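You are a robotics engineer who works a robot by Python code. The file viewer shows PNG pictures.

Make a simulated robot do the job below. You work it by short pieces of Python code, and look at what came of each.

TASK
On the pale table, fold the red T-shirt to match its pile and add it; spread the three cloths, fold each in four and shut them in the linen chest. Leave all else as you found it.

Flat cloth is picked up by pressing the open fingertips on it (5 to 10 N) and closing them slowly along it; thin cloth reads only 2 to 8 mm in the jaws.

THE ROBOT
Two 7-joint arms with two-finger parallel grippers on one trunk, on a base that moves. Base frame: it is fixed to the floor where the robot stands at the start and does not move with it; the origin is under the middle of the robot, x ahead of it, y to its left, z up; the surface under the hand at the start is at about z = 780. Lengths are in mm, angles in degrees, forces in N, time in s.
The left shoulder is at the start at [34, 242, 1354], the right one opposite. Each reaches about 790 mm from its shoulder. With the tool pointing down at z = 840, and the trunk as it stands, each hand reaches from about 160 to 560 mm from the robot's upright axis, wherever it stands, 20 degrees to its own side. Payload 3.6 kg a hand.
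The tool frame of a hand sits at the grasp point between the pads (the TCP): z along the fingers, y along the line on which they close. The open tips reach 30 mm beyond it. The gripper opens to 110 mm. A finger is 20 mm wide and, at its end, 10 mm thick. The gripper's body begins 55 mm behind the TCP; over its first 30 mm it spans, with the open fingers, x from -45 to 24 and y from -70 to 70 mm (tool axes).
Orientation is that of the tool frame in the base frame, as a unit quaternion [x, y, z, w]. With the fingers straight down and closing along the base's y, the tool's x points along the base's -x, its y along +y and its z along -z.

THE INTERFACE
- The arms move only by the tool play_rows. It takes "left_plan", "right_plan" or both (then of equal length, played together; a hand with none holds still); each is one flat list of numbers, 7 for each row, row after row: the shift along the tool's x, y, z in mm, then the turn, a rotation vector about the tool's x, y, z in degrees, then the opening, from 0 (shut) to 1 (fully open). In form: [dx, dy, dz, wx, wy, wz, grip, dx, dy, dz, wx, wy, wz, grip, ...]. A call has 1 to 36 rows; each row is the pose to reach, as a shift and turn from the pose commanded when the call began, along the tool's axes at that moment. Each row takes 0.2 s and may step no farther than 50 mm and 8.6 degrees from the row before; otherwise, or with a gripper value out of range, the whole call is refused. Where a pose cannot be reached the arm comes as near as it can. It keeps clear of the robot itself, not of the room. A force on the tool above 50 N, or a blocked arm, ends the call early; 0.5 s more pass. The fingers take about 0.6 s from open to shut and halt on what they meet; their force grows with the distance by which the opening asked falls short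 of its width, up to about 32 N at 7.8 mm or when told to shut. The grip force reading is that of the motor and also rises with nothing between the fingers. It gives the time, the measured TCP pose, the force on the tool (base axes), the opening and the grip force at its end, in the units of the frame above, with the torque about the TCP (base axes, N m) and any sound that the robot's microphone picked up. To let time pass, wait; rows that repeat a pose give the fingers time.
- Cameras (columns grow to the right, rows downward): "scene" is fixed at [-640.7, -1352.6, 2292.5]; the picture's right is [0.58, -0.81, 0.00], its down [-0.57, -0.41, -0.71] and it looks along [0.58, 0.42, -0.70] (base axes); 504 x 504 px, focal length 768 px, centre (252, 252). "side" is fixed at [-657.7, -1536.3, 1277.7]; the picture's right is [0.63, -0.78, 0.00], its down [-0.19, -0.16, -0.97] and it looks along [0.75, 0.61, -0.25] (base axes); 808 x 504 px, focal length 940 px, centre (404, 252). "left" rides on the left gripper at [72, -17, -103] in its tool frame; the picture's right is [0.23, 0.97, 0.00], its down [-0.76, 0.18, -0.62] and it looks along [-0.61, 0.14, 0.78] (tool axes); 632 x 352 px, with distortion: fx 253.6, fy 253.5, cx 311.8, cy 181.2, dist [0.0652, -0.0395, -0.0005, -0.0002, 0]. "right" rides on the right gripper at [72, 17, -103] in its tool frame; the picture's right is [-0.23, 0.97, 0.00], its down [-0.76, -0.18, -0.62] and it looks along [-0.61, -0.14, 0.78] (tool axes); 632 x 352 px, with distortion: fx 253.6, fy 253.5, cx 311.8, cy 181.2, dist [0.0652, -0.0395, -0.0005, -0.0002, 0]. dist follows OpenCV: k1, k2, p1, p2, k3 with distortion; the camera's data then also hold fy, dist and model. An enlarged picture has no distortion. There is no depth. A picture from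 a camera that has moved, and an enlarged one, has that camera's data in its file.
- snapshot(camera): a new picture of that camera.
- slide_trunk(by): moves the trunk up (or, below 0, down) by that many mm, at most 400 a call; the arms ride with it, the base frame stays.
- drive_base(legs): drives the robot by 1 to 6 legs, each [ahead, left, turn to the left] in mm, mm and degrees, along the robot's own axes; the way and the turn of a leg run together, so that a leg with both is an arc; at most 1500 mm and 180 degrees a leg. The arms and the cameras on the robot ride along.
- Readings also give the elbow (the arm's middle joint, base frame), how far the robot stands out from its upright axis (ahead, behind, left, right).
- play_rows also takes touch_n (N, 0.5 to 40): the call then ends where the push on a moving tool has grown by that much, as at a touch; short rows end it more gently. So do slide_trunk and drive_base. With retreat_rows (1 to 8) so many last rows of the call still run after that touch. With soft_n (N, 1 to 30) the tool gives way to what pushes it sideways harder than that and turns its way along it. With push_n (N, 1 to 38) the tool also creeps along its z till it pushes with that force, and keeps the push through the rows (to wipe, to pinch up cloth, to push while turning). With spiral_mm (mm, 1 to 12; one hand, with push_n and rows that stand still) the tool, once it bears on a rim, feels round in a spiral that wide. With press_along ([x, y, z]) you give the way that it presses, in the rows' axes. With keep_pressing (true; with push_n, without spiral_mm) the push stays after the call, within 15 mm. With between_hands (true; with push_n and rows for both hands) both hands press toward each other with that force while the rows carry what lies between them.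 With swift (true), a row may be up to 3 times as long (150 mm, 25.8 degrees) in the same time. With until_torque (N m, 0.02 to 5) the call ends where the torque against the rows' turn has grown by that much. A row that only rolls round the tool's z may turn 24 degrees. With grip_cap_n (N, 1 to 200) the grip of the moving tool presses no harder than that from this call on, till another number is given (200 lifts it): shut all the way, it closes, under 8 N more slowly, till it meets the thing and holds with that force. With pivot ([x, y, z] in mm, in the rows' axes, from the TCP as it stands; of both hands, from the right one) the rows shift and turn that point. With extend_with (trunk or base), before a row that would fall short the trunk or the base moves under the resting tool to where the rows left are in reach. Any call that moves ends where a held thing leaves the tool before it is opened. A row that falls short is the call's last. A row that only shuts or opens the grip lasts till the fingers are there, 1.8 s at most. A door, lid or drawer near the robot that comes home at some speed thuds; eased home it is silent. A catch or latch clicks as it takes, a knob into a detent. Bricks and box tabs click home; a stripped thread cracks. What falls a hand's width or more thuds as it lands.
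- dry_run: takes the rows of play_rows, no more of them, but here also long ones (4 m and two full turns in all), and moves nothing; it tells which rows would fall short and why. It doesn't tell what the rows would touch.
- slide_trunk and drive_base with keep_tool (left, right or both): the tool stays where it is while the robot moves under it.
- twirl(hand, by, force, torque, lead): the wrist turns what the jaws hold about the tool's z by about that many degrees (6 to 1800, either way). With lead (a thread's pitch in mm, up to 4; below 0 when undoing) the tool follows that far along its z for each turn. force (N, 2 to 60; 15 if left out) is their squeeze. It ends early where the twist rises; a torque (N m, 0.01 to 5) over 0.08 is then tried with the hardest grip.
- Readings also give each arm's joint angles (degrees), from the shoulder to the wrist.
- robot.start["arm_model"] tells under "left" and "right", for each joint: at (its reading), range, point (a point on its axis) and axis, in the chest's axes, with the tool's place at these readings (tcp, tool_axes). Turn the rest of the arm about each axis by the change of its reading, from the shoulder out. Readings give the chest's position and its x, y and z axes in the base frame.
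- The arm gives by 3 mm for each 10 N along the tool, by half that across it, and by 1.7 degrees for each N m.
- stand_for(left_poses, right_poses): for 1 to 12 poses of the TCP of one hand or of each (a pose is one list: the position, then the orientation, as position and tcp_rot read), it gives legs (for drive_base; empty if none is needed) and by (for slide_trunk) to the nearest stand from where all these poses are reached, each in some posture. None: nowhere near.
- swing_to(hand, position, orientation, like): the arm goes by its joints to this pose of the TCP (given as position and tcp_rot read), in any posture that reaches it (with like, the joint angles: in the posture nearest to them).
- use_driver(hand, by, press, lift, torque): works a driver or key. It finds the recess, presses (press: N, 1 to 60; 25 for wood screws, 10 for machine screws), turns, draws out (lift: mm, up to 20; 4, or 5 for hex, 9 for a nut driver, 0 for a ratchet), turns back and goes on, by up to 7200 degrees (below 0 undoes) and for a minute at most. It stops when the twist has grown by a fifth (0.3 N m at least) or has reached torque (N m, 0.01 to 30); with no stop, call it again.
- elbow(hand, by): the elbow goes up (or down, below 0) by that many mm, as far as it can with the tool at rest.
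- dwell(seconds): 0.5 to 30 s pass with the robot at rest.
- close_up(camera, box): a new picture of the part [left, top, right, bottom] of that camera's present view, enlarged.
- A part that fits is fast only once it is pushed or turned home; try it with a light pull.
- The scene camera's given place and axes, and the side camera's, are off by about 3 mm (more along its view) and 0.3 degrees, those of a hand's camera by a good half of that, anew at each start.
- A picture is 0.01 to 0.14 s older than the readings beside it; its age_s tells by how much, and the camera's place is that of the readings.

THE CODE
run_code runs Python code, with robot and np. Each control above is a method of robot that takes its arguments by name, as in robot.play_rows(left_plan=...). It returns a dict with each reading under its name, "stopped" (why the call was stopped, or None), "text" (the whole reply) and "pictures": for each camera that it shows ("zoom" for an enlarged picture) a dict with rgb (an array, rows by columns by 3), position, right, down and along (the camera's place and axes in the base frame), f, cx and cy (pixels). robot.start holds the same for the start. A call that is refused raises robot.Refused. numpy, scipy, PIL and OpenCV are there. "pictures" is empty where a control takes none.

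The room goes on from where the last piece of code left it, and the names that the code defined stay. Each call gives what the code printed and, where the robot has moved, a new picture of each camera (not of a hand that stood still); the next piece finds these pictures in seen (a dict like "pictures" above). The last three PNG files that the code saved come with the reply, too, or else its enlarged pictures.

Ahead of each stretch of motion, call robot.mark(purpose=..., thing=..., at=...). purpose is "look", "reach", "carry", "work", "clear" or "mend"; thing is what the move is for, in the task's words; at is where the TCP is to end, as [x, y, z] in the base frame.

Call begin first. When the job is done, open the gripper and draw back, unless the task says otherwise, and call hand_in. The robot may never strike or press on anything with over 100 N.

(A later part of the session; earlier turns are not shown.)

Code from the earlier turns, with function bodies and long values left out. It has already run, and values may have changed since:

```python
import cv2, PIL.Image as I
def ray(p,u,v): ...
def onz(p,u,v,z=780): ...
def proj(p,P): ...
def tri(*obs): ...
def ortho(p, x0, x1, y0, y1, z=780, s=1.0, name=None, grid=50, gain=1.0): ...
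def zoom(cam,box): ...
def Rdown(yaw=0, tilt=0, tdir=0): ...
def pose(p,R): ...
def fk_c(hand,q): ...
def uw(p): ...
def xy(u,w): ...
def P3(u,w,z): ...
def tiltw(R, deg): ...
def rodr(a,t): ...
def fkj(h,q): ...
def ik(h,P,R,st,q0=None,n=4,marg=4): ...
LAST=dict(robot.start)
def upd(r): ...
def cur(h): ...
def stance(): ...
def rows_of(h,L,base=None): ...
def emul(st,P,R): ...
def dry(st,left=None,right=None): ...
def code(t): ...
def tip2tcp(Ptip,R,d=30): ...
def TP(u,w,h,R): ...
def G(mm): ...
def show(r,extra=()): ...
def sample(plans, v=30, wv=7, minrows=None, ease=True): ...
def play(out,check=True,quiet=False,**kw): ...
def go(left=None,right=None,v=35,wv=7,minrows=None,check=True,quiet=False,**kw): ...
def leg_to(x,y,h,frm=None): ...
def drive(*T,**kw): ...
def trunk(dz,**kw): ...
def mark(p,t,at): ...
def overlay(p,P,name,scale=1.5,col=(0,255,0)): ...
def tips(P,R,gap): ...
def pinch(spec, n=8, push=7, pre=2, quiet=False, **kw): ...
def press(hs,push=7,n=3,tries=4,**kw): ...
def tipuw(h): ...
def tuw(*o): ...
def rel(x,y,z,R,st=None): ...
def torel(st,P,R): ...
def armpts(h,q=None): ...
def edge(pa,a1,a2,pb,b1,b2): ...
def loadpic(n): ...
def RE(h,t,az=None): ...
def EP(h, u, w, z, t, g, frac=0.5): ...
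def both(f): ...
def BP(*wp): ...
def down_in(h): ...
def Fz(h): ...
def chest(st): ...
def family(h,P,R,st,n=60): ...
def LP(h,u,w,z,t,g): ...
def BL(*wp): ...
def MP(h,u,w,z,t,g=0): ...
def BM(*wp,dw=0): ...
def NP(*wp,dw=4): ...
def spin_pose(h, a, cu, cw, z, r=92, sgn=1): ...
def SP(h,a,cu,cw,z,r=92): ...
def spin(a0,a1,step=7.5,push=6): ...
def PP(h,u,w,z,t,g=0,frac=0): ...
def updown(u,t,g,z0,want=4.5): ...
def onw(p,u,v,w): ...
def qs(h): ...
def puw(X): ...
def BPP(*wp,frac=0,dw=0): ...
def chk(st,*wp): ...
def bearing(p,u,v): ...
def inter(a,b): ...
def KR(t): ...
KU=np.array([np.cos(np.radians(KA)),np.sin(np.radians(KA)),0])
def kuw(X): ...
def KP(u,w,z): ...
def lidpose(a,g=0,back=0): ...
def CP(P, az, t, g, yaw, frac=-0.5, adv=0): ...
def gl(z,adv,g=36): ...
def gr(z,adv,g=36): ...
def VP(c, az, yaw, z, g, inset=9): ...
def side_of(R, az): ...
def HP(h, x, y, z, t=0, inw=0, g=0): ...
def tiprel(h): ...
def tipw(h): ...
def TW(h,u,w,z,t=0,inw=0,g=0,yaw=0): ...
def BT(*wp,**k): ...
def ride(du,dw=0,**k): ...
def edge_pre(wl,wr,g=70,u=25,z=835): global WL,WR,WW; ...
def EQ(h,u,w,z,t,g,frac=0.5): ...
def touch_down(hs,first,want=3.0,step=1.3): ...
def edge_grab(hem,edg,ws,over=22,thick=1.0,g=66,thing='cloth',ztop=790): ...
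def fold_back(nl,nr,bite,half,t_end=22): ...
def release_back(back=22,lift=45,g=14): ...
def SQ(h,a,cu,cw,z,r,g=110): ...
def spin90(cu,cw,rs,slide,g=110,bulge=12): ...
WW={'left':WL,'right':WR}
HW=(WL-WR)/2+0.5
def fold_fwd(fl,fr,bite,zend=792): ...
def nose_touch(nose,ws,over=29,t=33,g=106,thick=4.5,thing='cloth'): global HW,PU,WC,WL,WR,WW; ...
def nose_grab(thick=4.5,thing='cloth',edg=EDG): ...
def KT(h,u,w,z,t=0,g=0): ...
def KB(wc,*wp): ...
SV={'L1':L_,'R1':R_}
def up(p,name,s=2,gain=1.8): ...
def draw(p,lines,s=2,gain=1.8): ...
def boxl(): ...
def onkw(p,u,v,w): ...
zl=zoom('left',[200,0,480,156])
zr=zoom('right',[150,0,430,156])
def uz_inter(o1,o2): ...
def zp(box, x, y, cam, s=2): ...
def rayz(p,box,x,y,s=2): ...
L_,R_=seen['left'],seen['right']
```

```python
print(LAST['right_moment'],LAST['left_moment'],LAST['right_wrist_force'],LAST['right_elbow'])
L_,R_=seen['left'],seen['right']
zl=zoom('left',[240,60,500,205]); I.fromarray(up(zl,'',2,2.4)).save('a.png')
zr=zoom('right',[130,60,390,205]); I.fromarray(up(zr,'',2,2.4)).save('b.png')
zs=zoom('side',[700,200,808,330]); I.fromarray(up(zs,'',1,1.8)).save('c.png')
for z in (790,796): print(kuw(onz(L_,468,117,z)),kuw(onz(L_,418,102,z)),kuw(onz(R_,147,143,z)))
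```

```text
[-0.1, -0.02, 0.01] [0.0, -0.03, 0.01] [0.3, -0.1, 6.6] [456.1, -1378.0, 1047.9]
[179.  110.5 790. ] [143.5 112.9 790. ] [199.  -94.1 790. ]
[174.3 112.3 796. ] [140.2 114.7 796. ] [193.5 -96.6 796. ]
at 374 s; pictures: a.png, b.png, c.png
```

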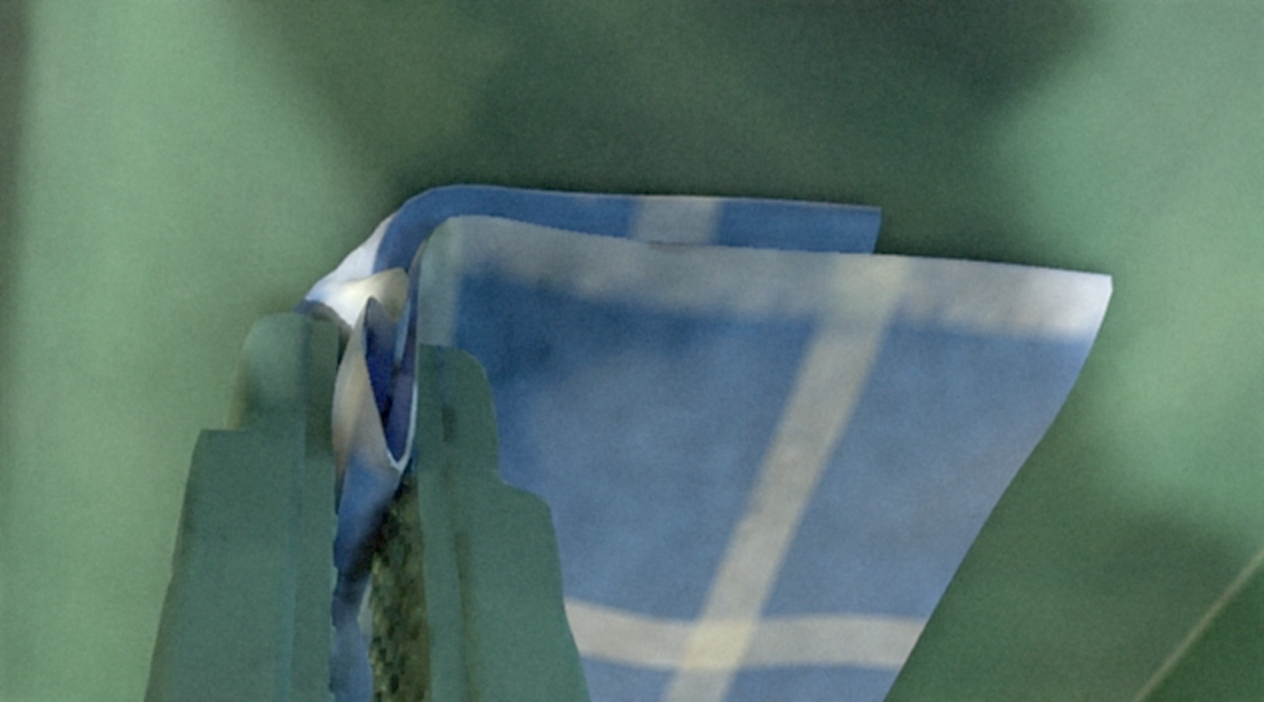

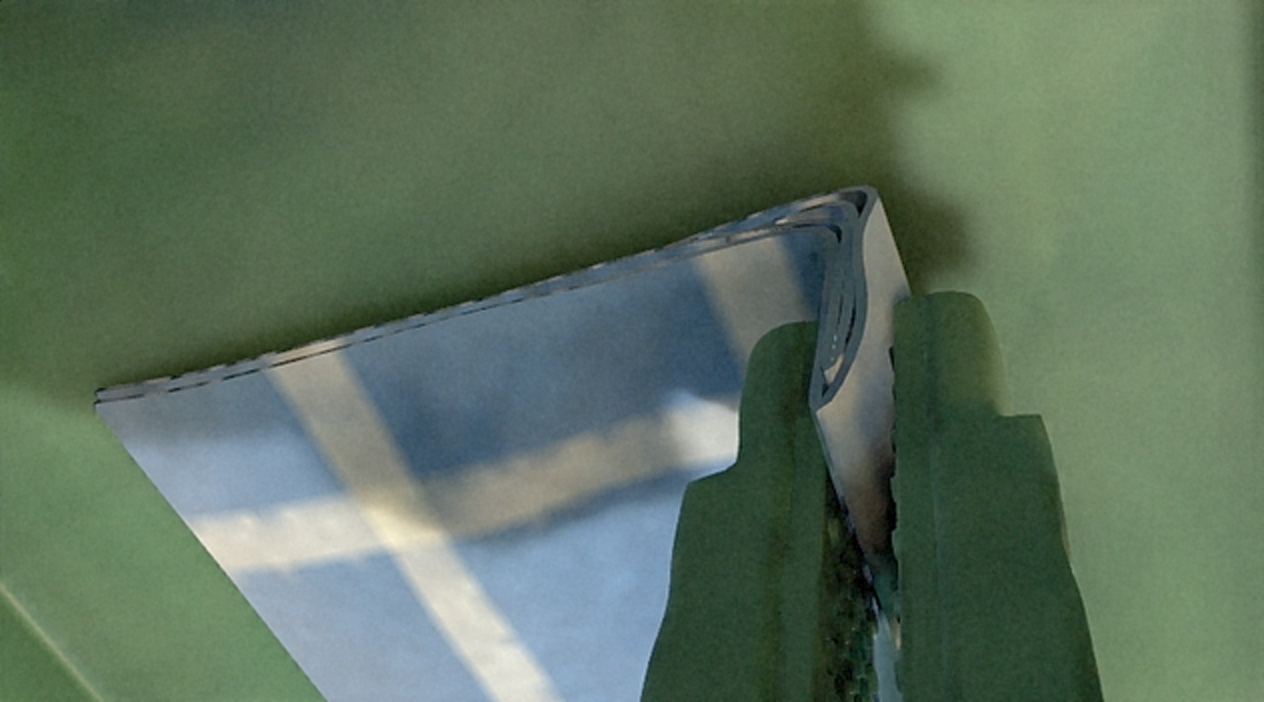

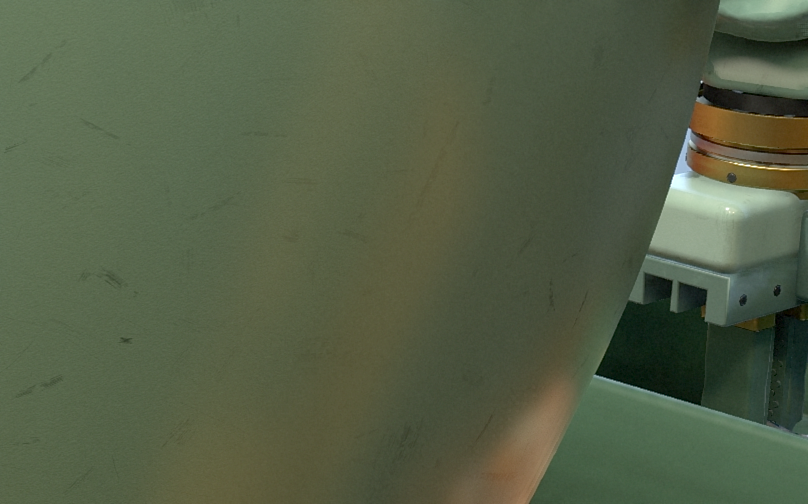

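```python
zl=zoom('left',[370,80,480,141]); I.fromarray(up(zl,'',2,2.6)).save('a.png')
zl2=zoom('left',[280,85,390,180]); I.fromarray(up(zl2,'',2.5,2.6)).save('b.png')
zl=zoom('left',[240,60,500,205])
for w in (104,110):
    pts=[(880,208),(680,196),(460,185),(390,215),(310,300),(400,270),(370,300),(400,470)]
    P=np.array([onkw(zl,x/2,y/2,w) for x,y in pts]); print(w,P[:,[0,2]].tolist(),np.linalg.norm(np.diff(P,axis=0),axis=1).sum())
    pts=[(1110,275),(860,255),(460,215),(420,260),(415,400),(400,470)]
    P=np.array([onkw(zl,x/2,y/2,w) for x,y in pts]); print(w,P[:,[0,2]].tolist(),np.linalg.norm(np.diff(P,axis=0),axis=1).sum())
```

```text
104 [[161.7, 760.4], [125.6, 775.3], [93.0, 789.6], [83.4, 803.9], [74.0, 829.1], [83.6, 818.1], [80.0, 826.5], [81.1, 856.0]] 172.03157597705703
104 [[197.3, 767.3], [149.7, 782.9], [92.0, 799.4], [86.0, 814.5], [83.2, 844.4], [81.1, 856.0]] 168.1717047484149
110 [[150.2, 781.0], [118.3, 794.2], [89.5, 806.8], [80.9, 819.5], [72.7, 841.8], [81.1, 832.0], [78.0, 839.5], [79.0, 865.5]] 152.09853421789134
110 [[181.6, 787.1], [139.6, 800.9], [88.6, 815.5], [83.3, 828.9], [80.8, 855.3], [79.0, 865.5]] 148.54348460661603
at 374 s; pictures: a.png, b.png
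```

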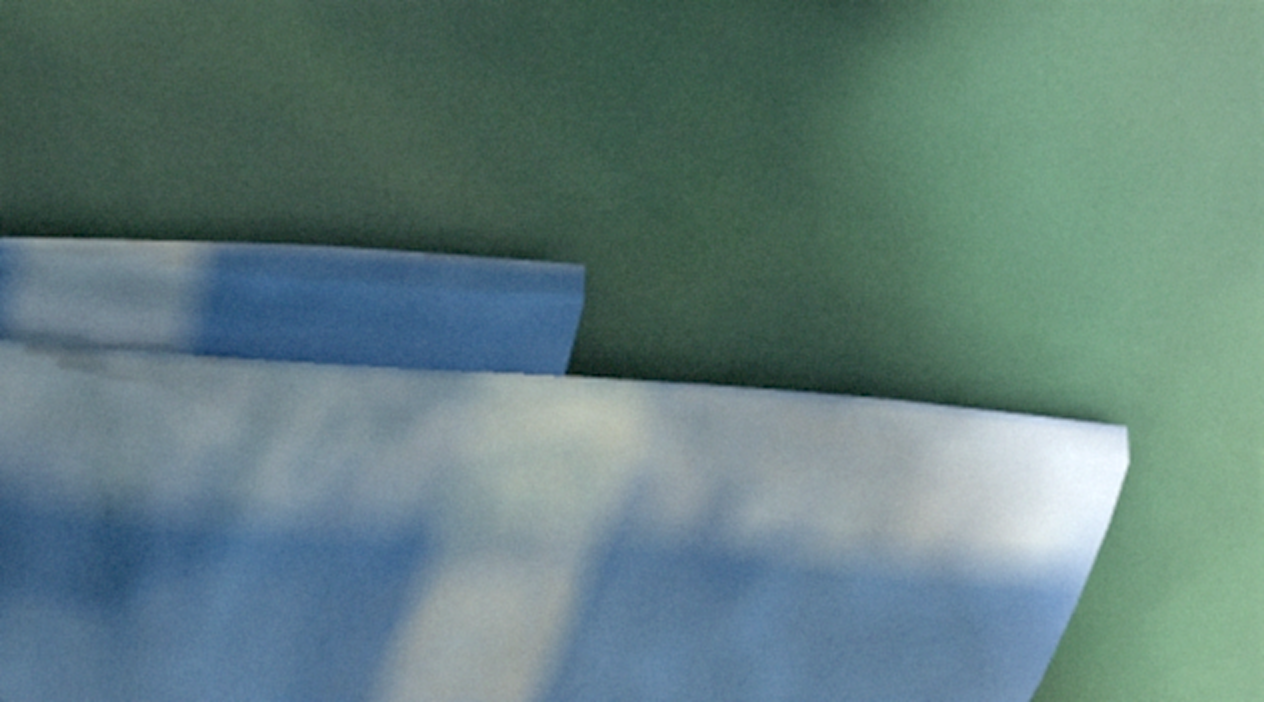

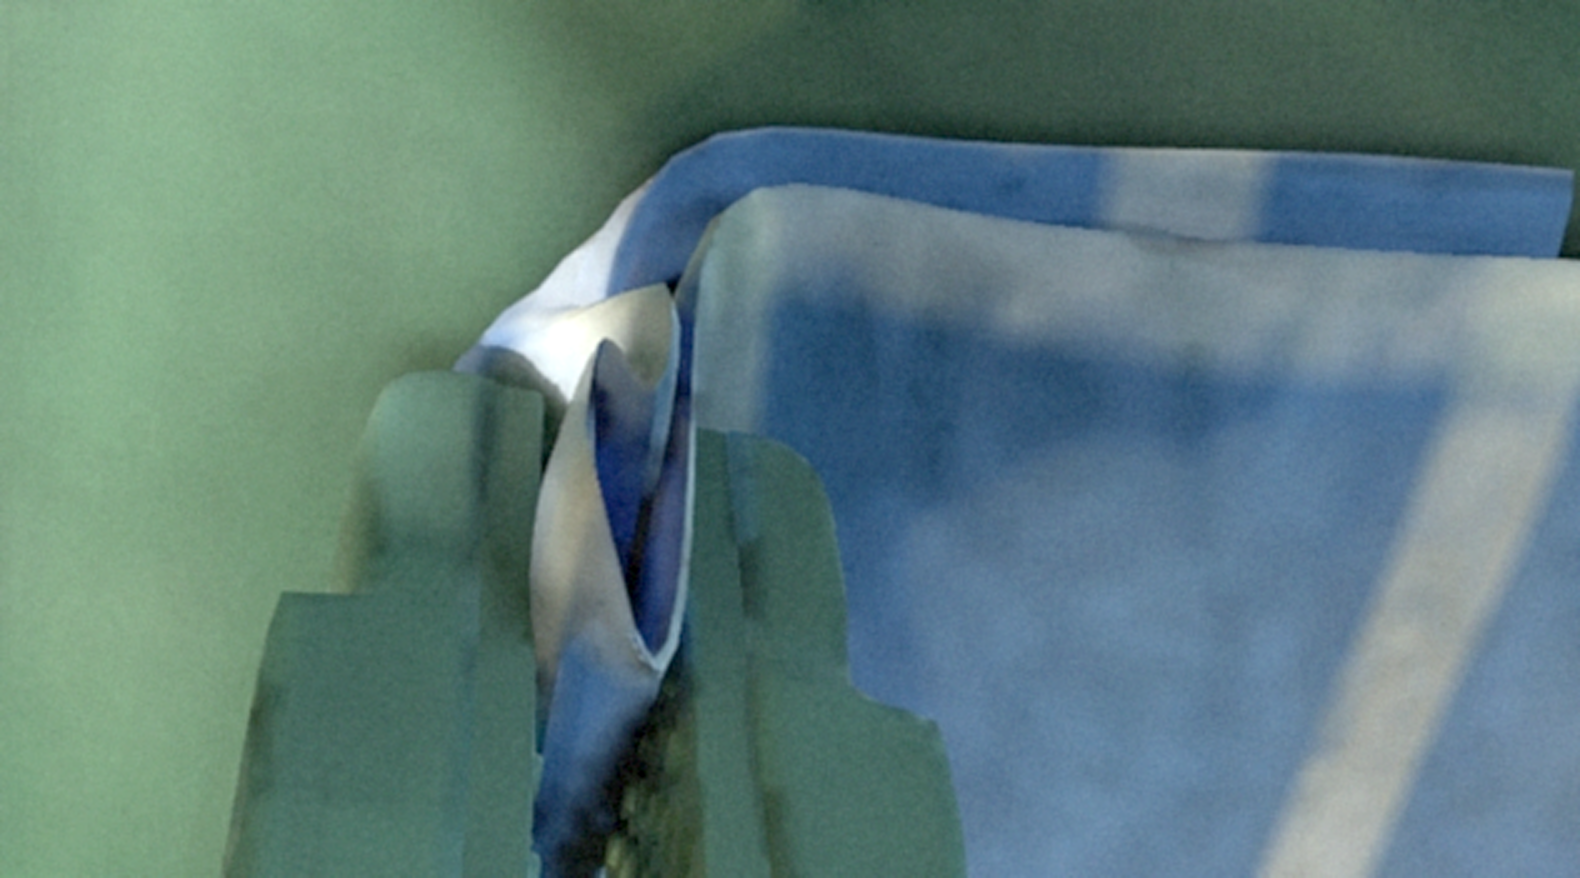

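```python
def KB2(wc,*wp):  # (u,z,t,du_left,dz_left)
    return dict(left=[KT('left',a[0]+a[3],wc+HW,a[1]+a[4],a[2]) for a in wp],right=[KT('right',a[0],wc-HW,a[1],a[2]) for a in wp])
mark('mend','folded blue cloth, pleat in its lower half',KP(90,0,835))
go(**KB2(0,(112,865,8,0,0),(165,915,15,0,-5),(208,916,18,2,-12),(210,899,18,2,-17)),v=[22,26,20,10])
zl=zoom('left',[200,0,480,156]); I.fromarray(up(zl,'',2)).save('a.png')
zr=zoom('right',[150,0,430,156]); I.fromarray(up(zr,'',2)).save('b.png')
```

```text
t=376.6 stopped=None
  left p=[904.4, -1168.6, 909.5] F=[-0.1, -0.6, 0.4] gap=7.0 gf=26.2
  right p=[850.3, -1326.1, 924.6] F=[-0.1, -0.5, -0.2] gap=5.2 gf=32.1
  left joints allow a turn about the tool's z of: [140.0, -210.0] | right joints allow a turn about the tool's z of: [220.0, -140.0]
at 377 s; pictures: scene, right, left, side, a.png, b.png
```

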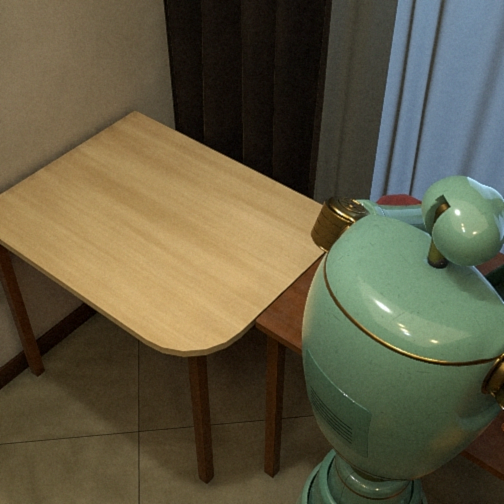

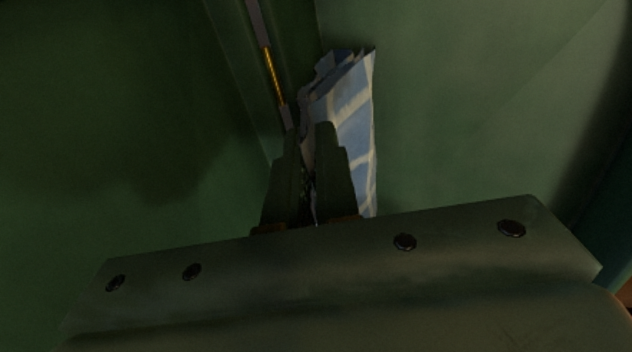

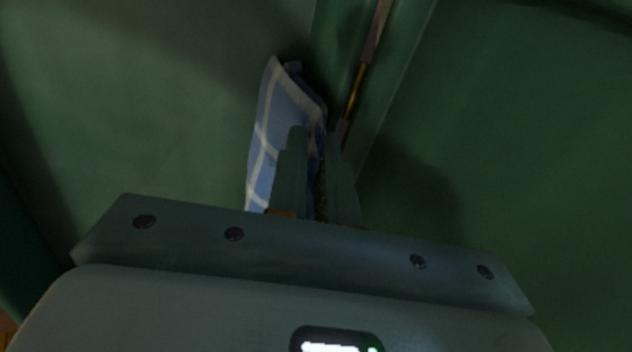

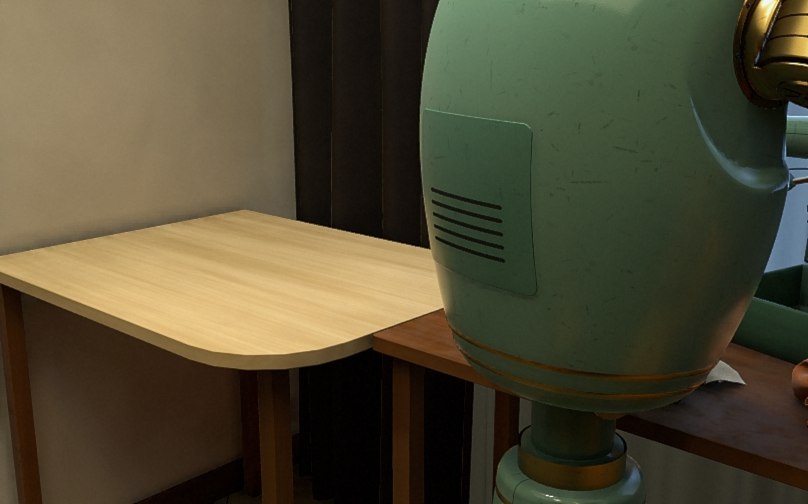

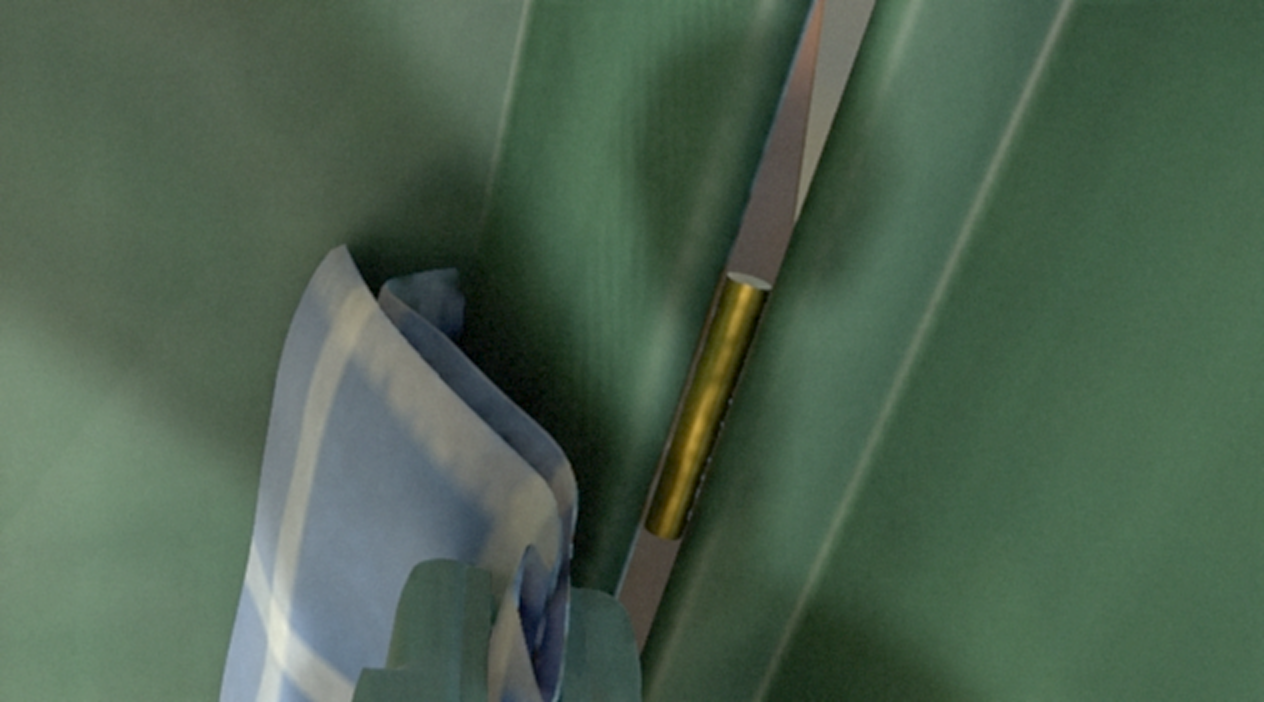

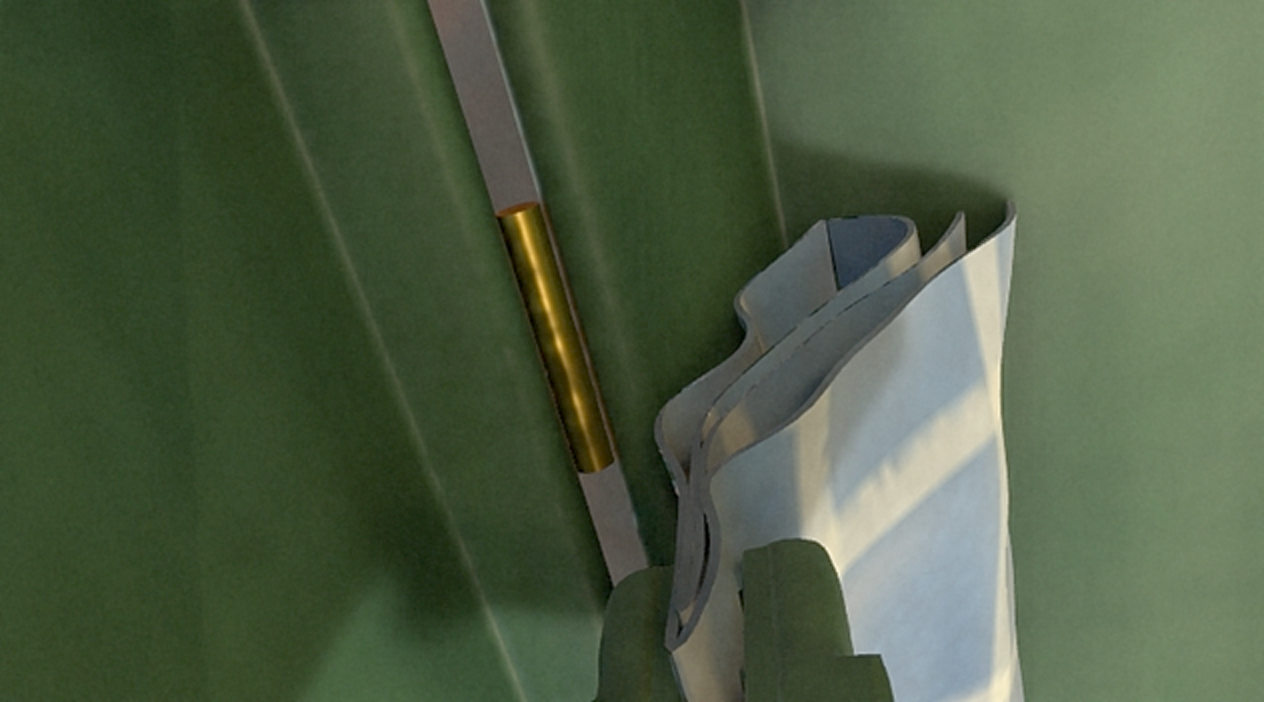

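```python
for x,y in((345,245),(458,270)): print('L',kuw(onz(zl,x/2,y/2,790)).round(1))
for x,y in((1010,200),(960,212),(825,220)): print('R',kuw(onz(zr,x/2,y/2,790)).round(1))
for h in WW:
    p,R=cur(h); print(h,kuw(p+R.apply([0,0,30])).round(1))
```

```text
L [207.7 102.  790. ]
L [228.7 101.1 790. ]
R [ 186.1 -102.   790. ]
R [ 195.  -101.4  790. ]
R [ 219.7 -103.8  790. ]
left [212.5  84.  880.9]
right [210.3 -82.3 896. ]
at 377 s; pictures: none, as the robot has not moved
```

```python
mark('carry','folded blue cloth',KP(80,0,836))
go(**KB2(0,(184,900,16,2,-17),(148,894,13,6,-22),(112,871,9,12,-24),(88,840,6,15,-15),(76,818,3,16,-7),(72,809,2,16,-3)),v=[16,20,22,22,18,10])
zl=zoom('left',[240,60,500,205]); I.fromarray(up(zl,'',2,2.4)).save('a.png')
zr=zoom('right',[130,60,390,205]); I.fromarray(up(zr,'',2,2.4)).save('b.png')
```

```text
t=379.7 stopped=None
  left p=[793.9, -1133.2, 836.1] F=[-0.5, -0.4, 0.1] gap=7.0 gf=26.3
  right p=[726.3, -1286.8, 838.9] F=[0.2, -0.1, 1.1] gap=5.2 gf=32.3
  left joints allow a turn about the tool's z of: [150.0, -190.0] | right joints allow a turn about the tool's z of: [200.0, -160.0]
at 380 s; pictures: scene, right, left, side, a.png, b.png
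```

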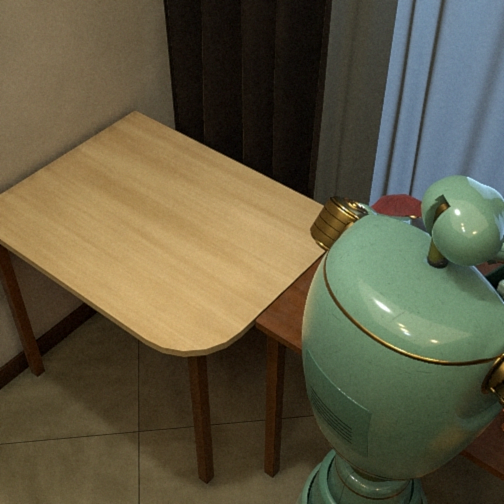

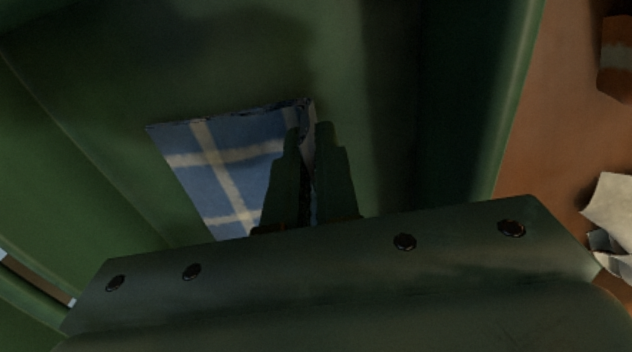

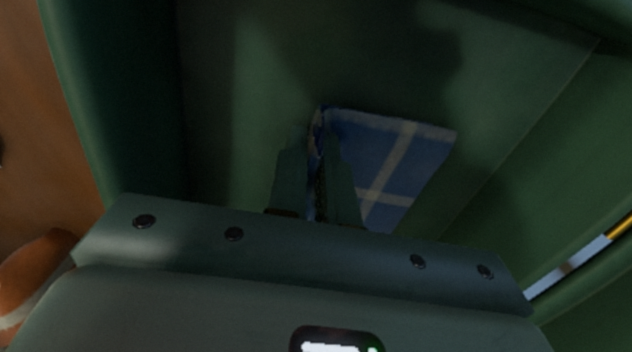

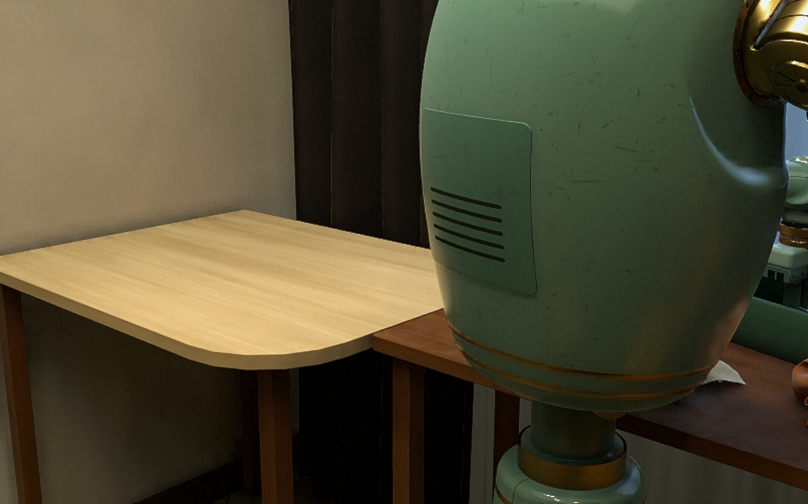

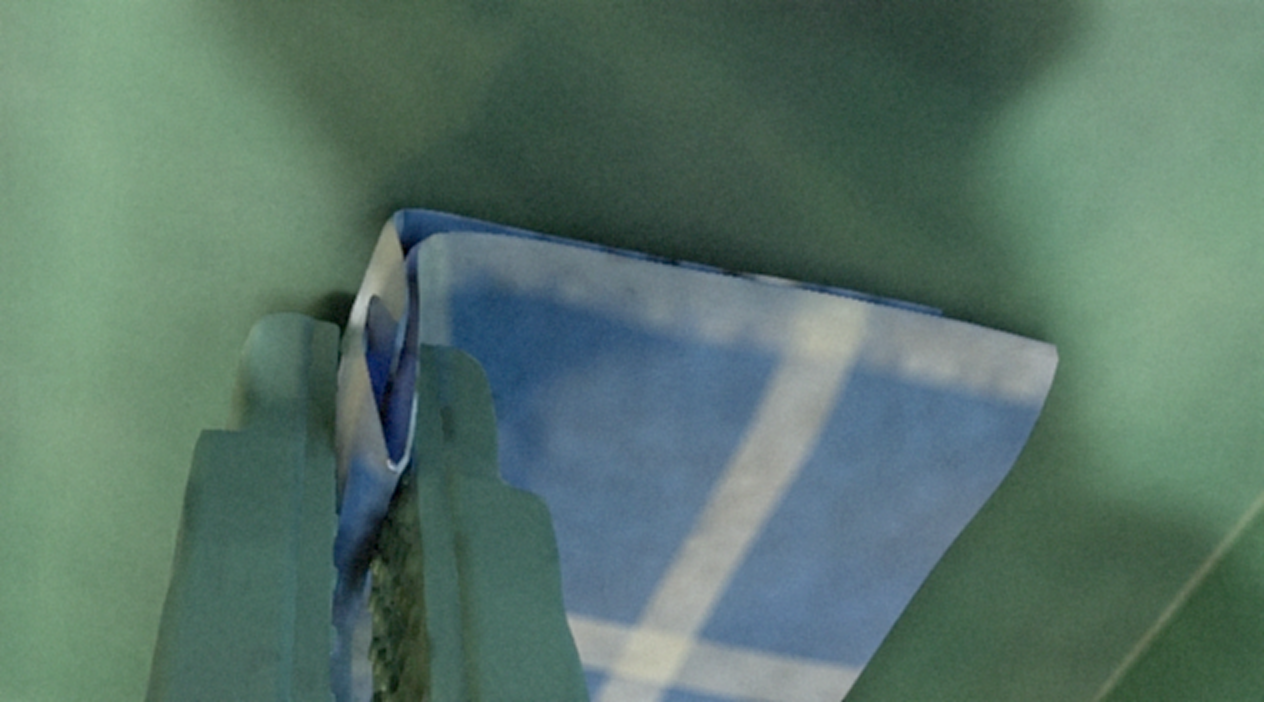

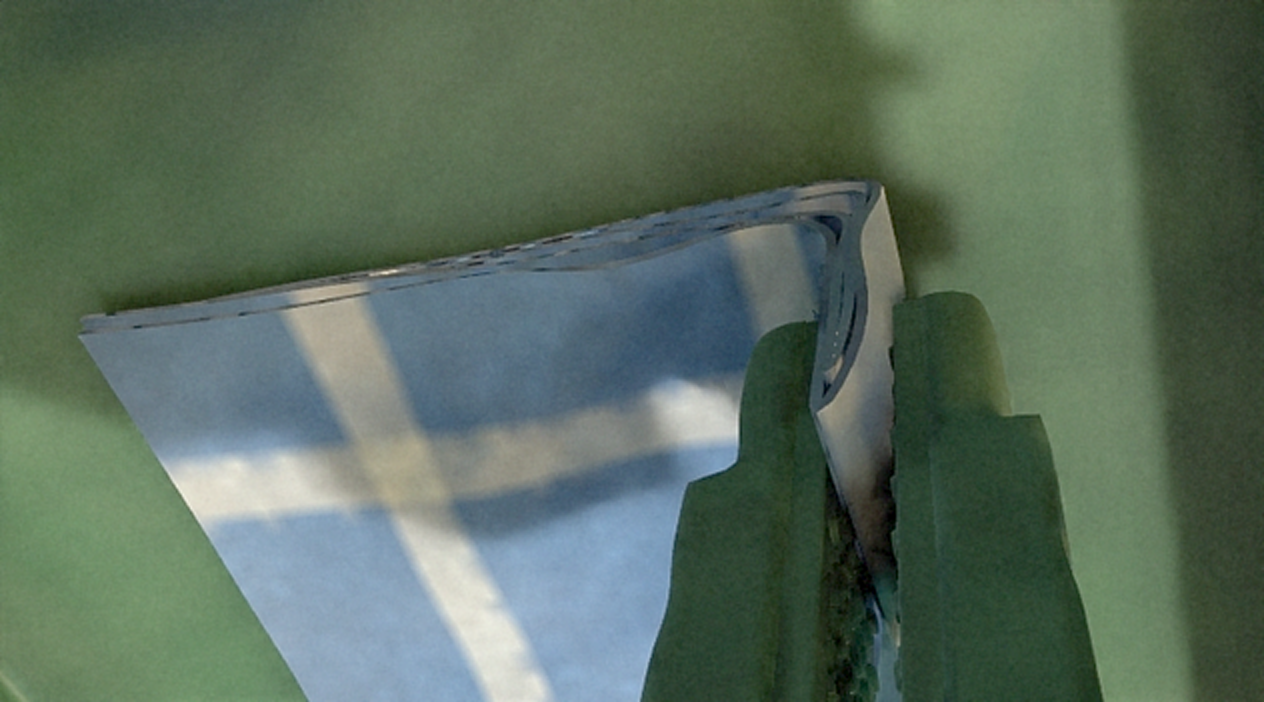

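```python
mark('clear','folded blue cloth',KP(60,0,950))
pl={'left':[KT('left',81,HW,807,2,20),KT('left',56,HW,809,1,20),KT('left',54,HW,840,1,22),KT('left',58,HW+5,915,6,30)],
    'right':[KT('right',65,-HW,809,2,18),KT('right',50,-HW,810,0,18),KT('right',50,-HW,840,0,20),KT('right',56,-HW-5,915,6,30)]}
go(**pl,v=[10,14,20,30],minrows=[2,1.5,1,1])
zl=zoom('left',[180,20,520,209]); I.fromarray(up(zl,'',2,2.2)).save('a.png')
zr=zoom('right',[110,20,450,209]); I.fromarray(up(zr,'',2,2.2)).save('b.png')
```

```text
t=382.0 stopped=None
  left p=[765.6, -1116.7, 944.8] F=[-0.3, -0.2, -0.6] gap=28.9 gf=0.0
  right p=[706.6, -1286.0, 944.8] F=[-0.1, -0.6, -0.3] gap=28.9 gf=0.1
  left joints allow a turn about the tool's z of: [180.0, -160.0] | right joints allow a turn about the tool's z of: [160.0, -180.0]
at 382 s; pictures: scene, right, left, side, a.png, b.png
```

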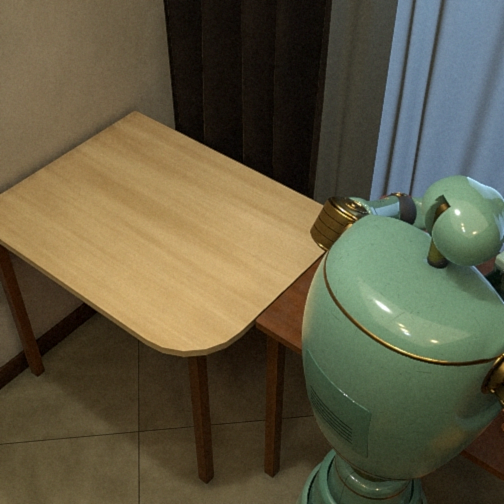

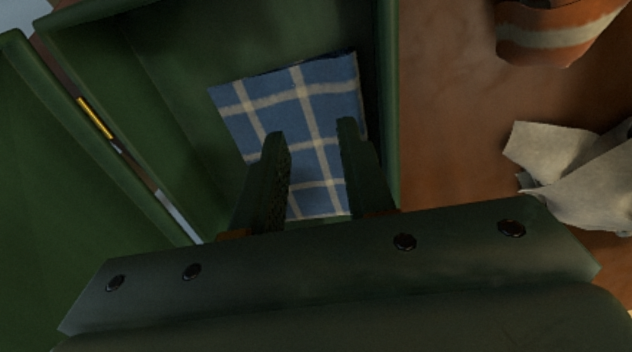

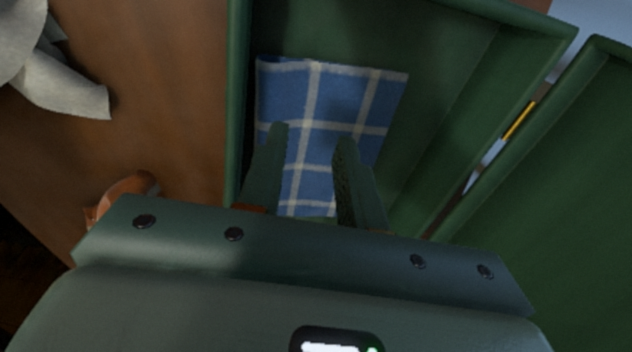

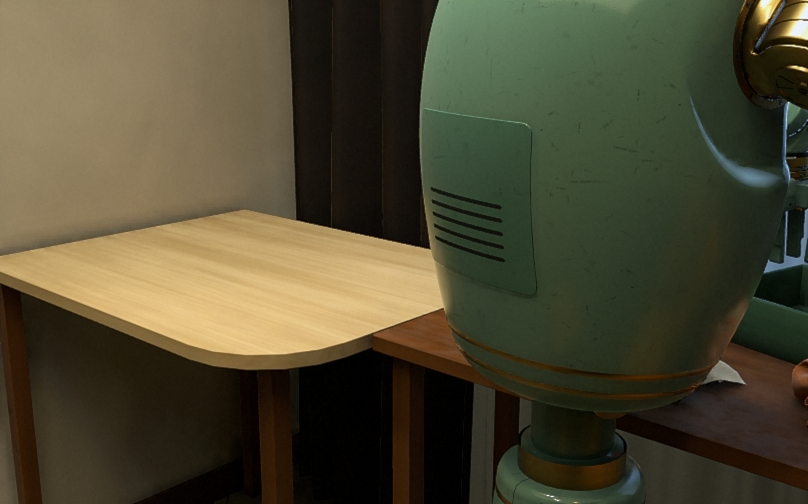

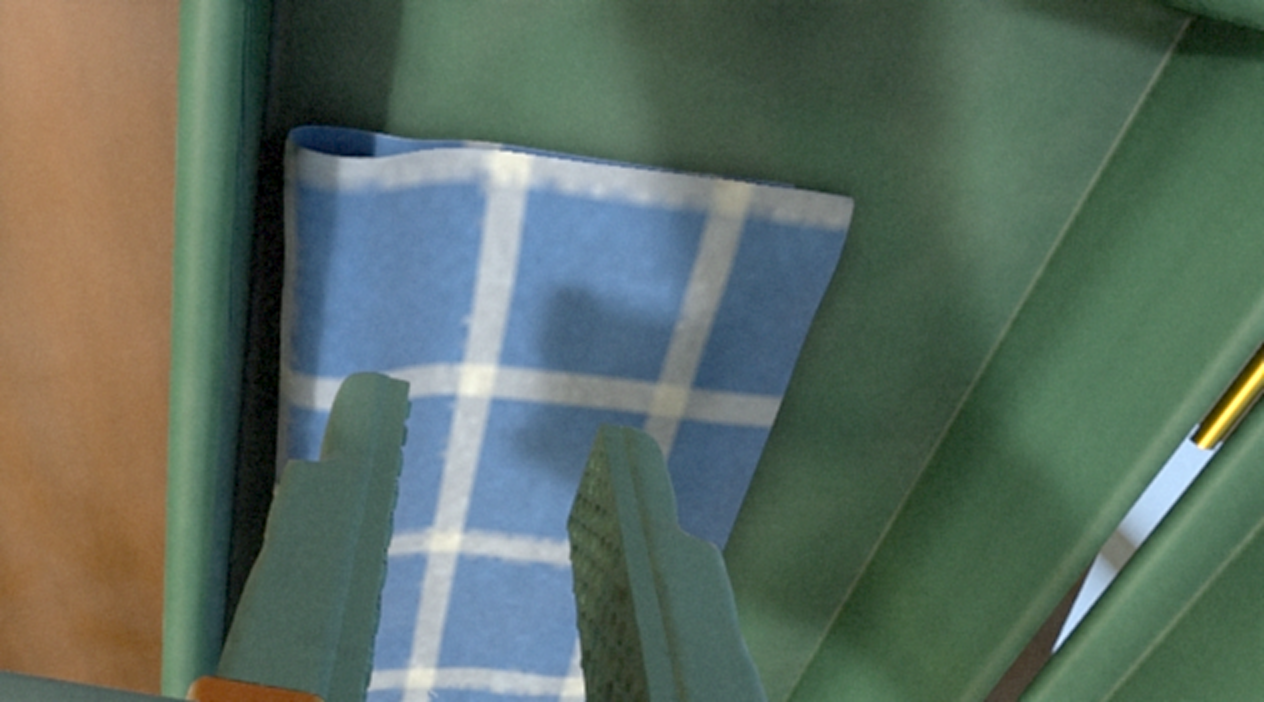

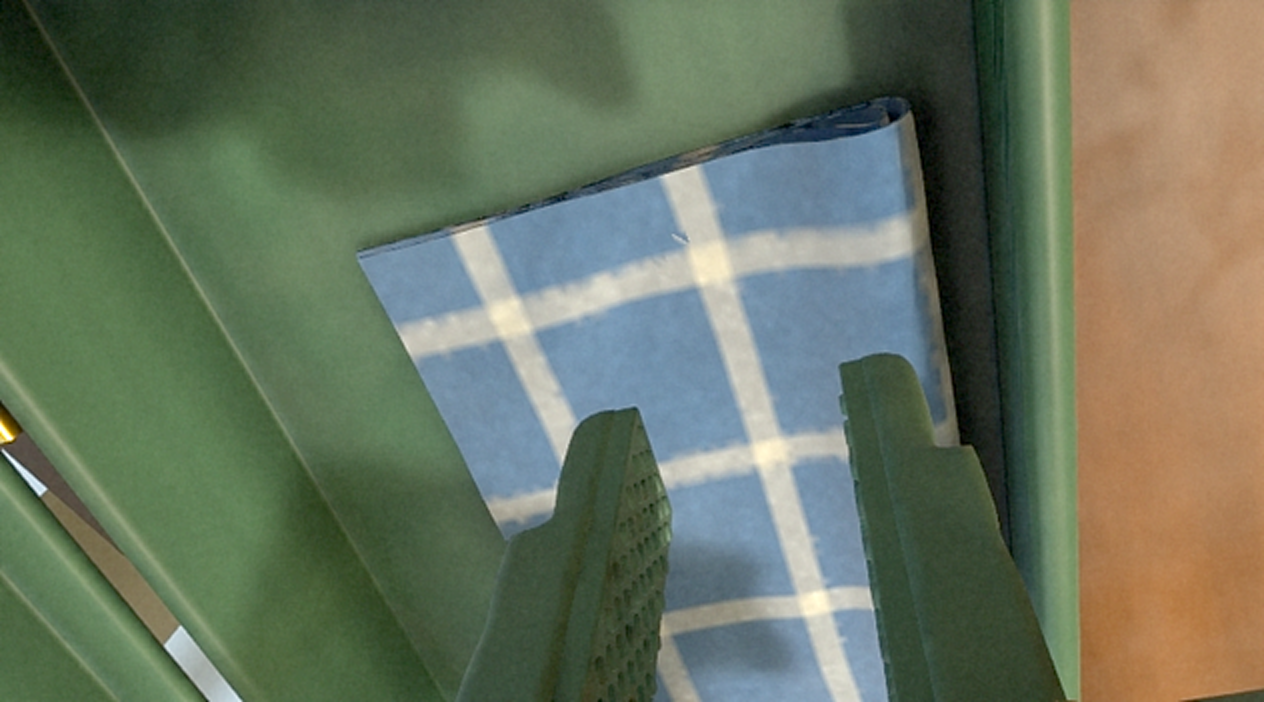

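```python
print('blue',[kuw(onz(zl,x/2,y/2,z)).round(0) for x,y,z in((290,140,800),(853,200,795))],[kuw(onz(zr,x/2,y/2,z)).round(0) for x,y,z in((912,110,800),(358,255,795))])
import os,json
fs=sorted(f[:-5] for f in os.listdir('pics') if f.endswith('.json'))
print(len(fs),fs[-12:])
Cw=np.array([520,-1020,800.])
good=[]
for f in fs:
    d=json.load(open('pics/'+f+'.json'))
    try:
        p={k:(np.array(v) if isinstance(v,list) else v) for k,v in d.items()}
        uv=proj(p,Cw); Z=(Cw-p['position'])@p['along']; sz=I.open('pics/'+f+'.png').size
        if 0<uv[0]<sz[0] and 0<uv[1]<sz[1] and p['f']/Z>0.7: good.append((f,round(p['f']/Z,2),p['position'].round(0).tolist(),uv.round(0).tolist()))
    except Exception as e: pass
for g in good:
    if 'side' not in g[0]: print(g)
```

```text
blue [array([ 19.,  96., 800.]), array([164., 110., 795.])] [array([  24., -104.,  800.]), array([176., -98., 795.])]
496 ['809_zoom', '810_zoom', '811_left', '811_right', '811_scene', '811_side', '814_zoom', '815_zoom', '816_left', '816_right', '816_scene', '816_side']
('003_zoom', np.float64(0.83), [-641.0, -1353.0, 2292.0], [336.0, 391.0])
('004_zoom', np.float64(1.5), [-658.0, -1536.0, 1278.0], [469.0, 344.0])
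('622_zoom', np.float64(2.57), [-658.0, -1536.0, 1278.0], [227.0, 463.0])
('626_left', np.float64(0.76), [706.0, -627.0, 966.0], [99.0, 319.0])
('630_left', np.float64(0.75), [678.0, -626.0, 964.0], [122.0, 321.0])
('784_zoom', np.float64(1.33), [-658.0, -1536.0, 1278.0], [507.0, 436.0])
('785_right', np.float64(0.73), [626.0, -1334.0, 1138.0], [556.0, 167.0])
('816_right', np.float64(0.85), [658.0, -1347.0, 1046.0], [582.0, 199.0])
at 382 s; pictures: none, as the robot has not moved
```

```python
mark('reach','white cloth',(535,-1100,945))
drive((25,-1010,0))
print(cur('left')[0],cur('right')[0])
pL=robot.snapshot(camera='left')['pictures']['left']; pR=robot.snapshot(camera='right')['pictures']['right']
zl=zoom('left',[120,0,500,230]); I.fromarray(up(zl,'',2,1.5)).save('a.png')
zr=zoom('right',[130,0,510,230]); I.fromarray(up(zr,'',2,1.5)).save('b.png')
zs=zoom('scene',[350,330,490,420]); I.fromarray(up(zs,'',2,1.5)).save('c.png')
```

```text
base [25.9, -1010.0, 0.1] stopped None [560.0, 330.0, 400.0, 370.0]
[ 536.7 -918.2  943.8] [  533.8 -1096.7   944.1]
at 384 s; pictures: scene, right, left, side, a.png, b.png, c.png
```

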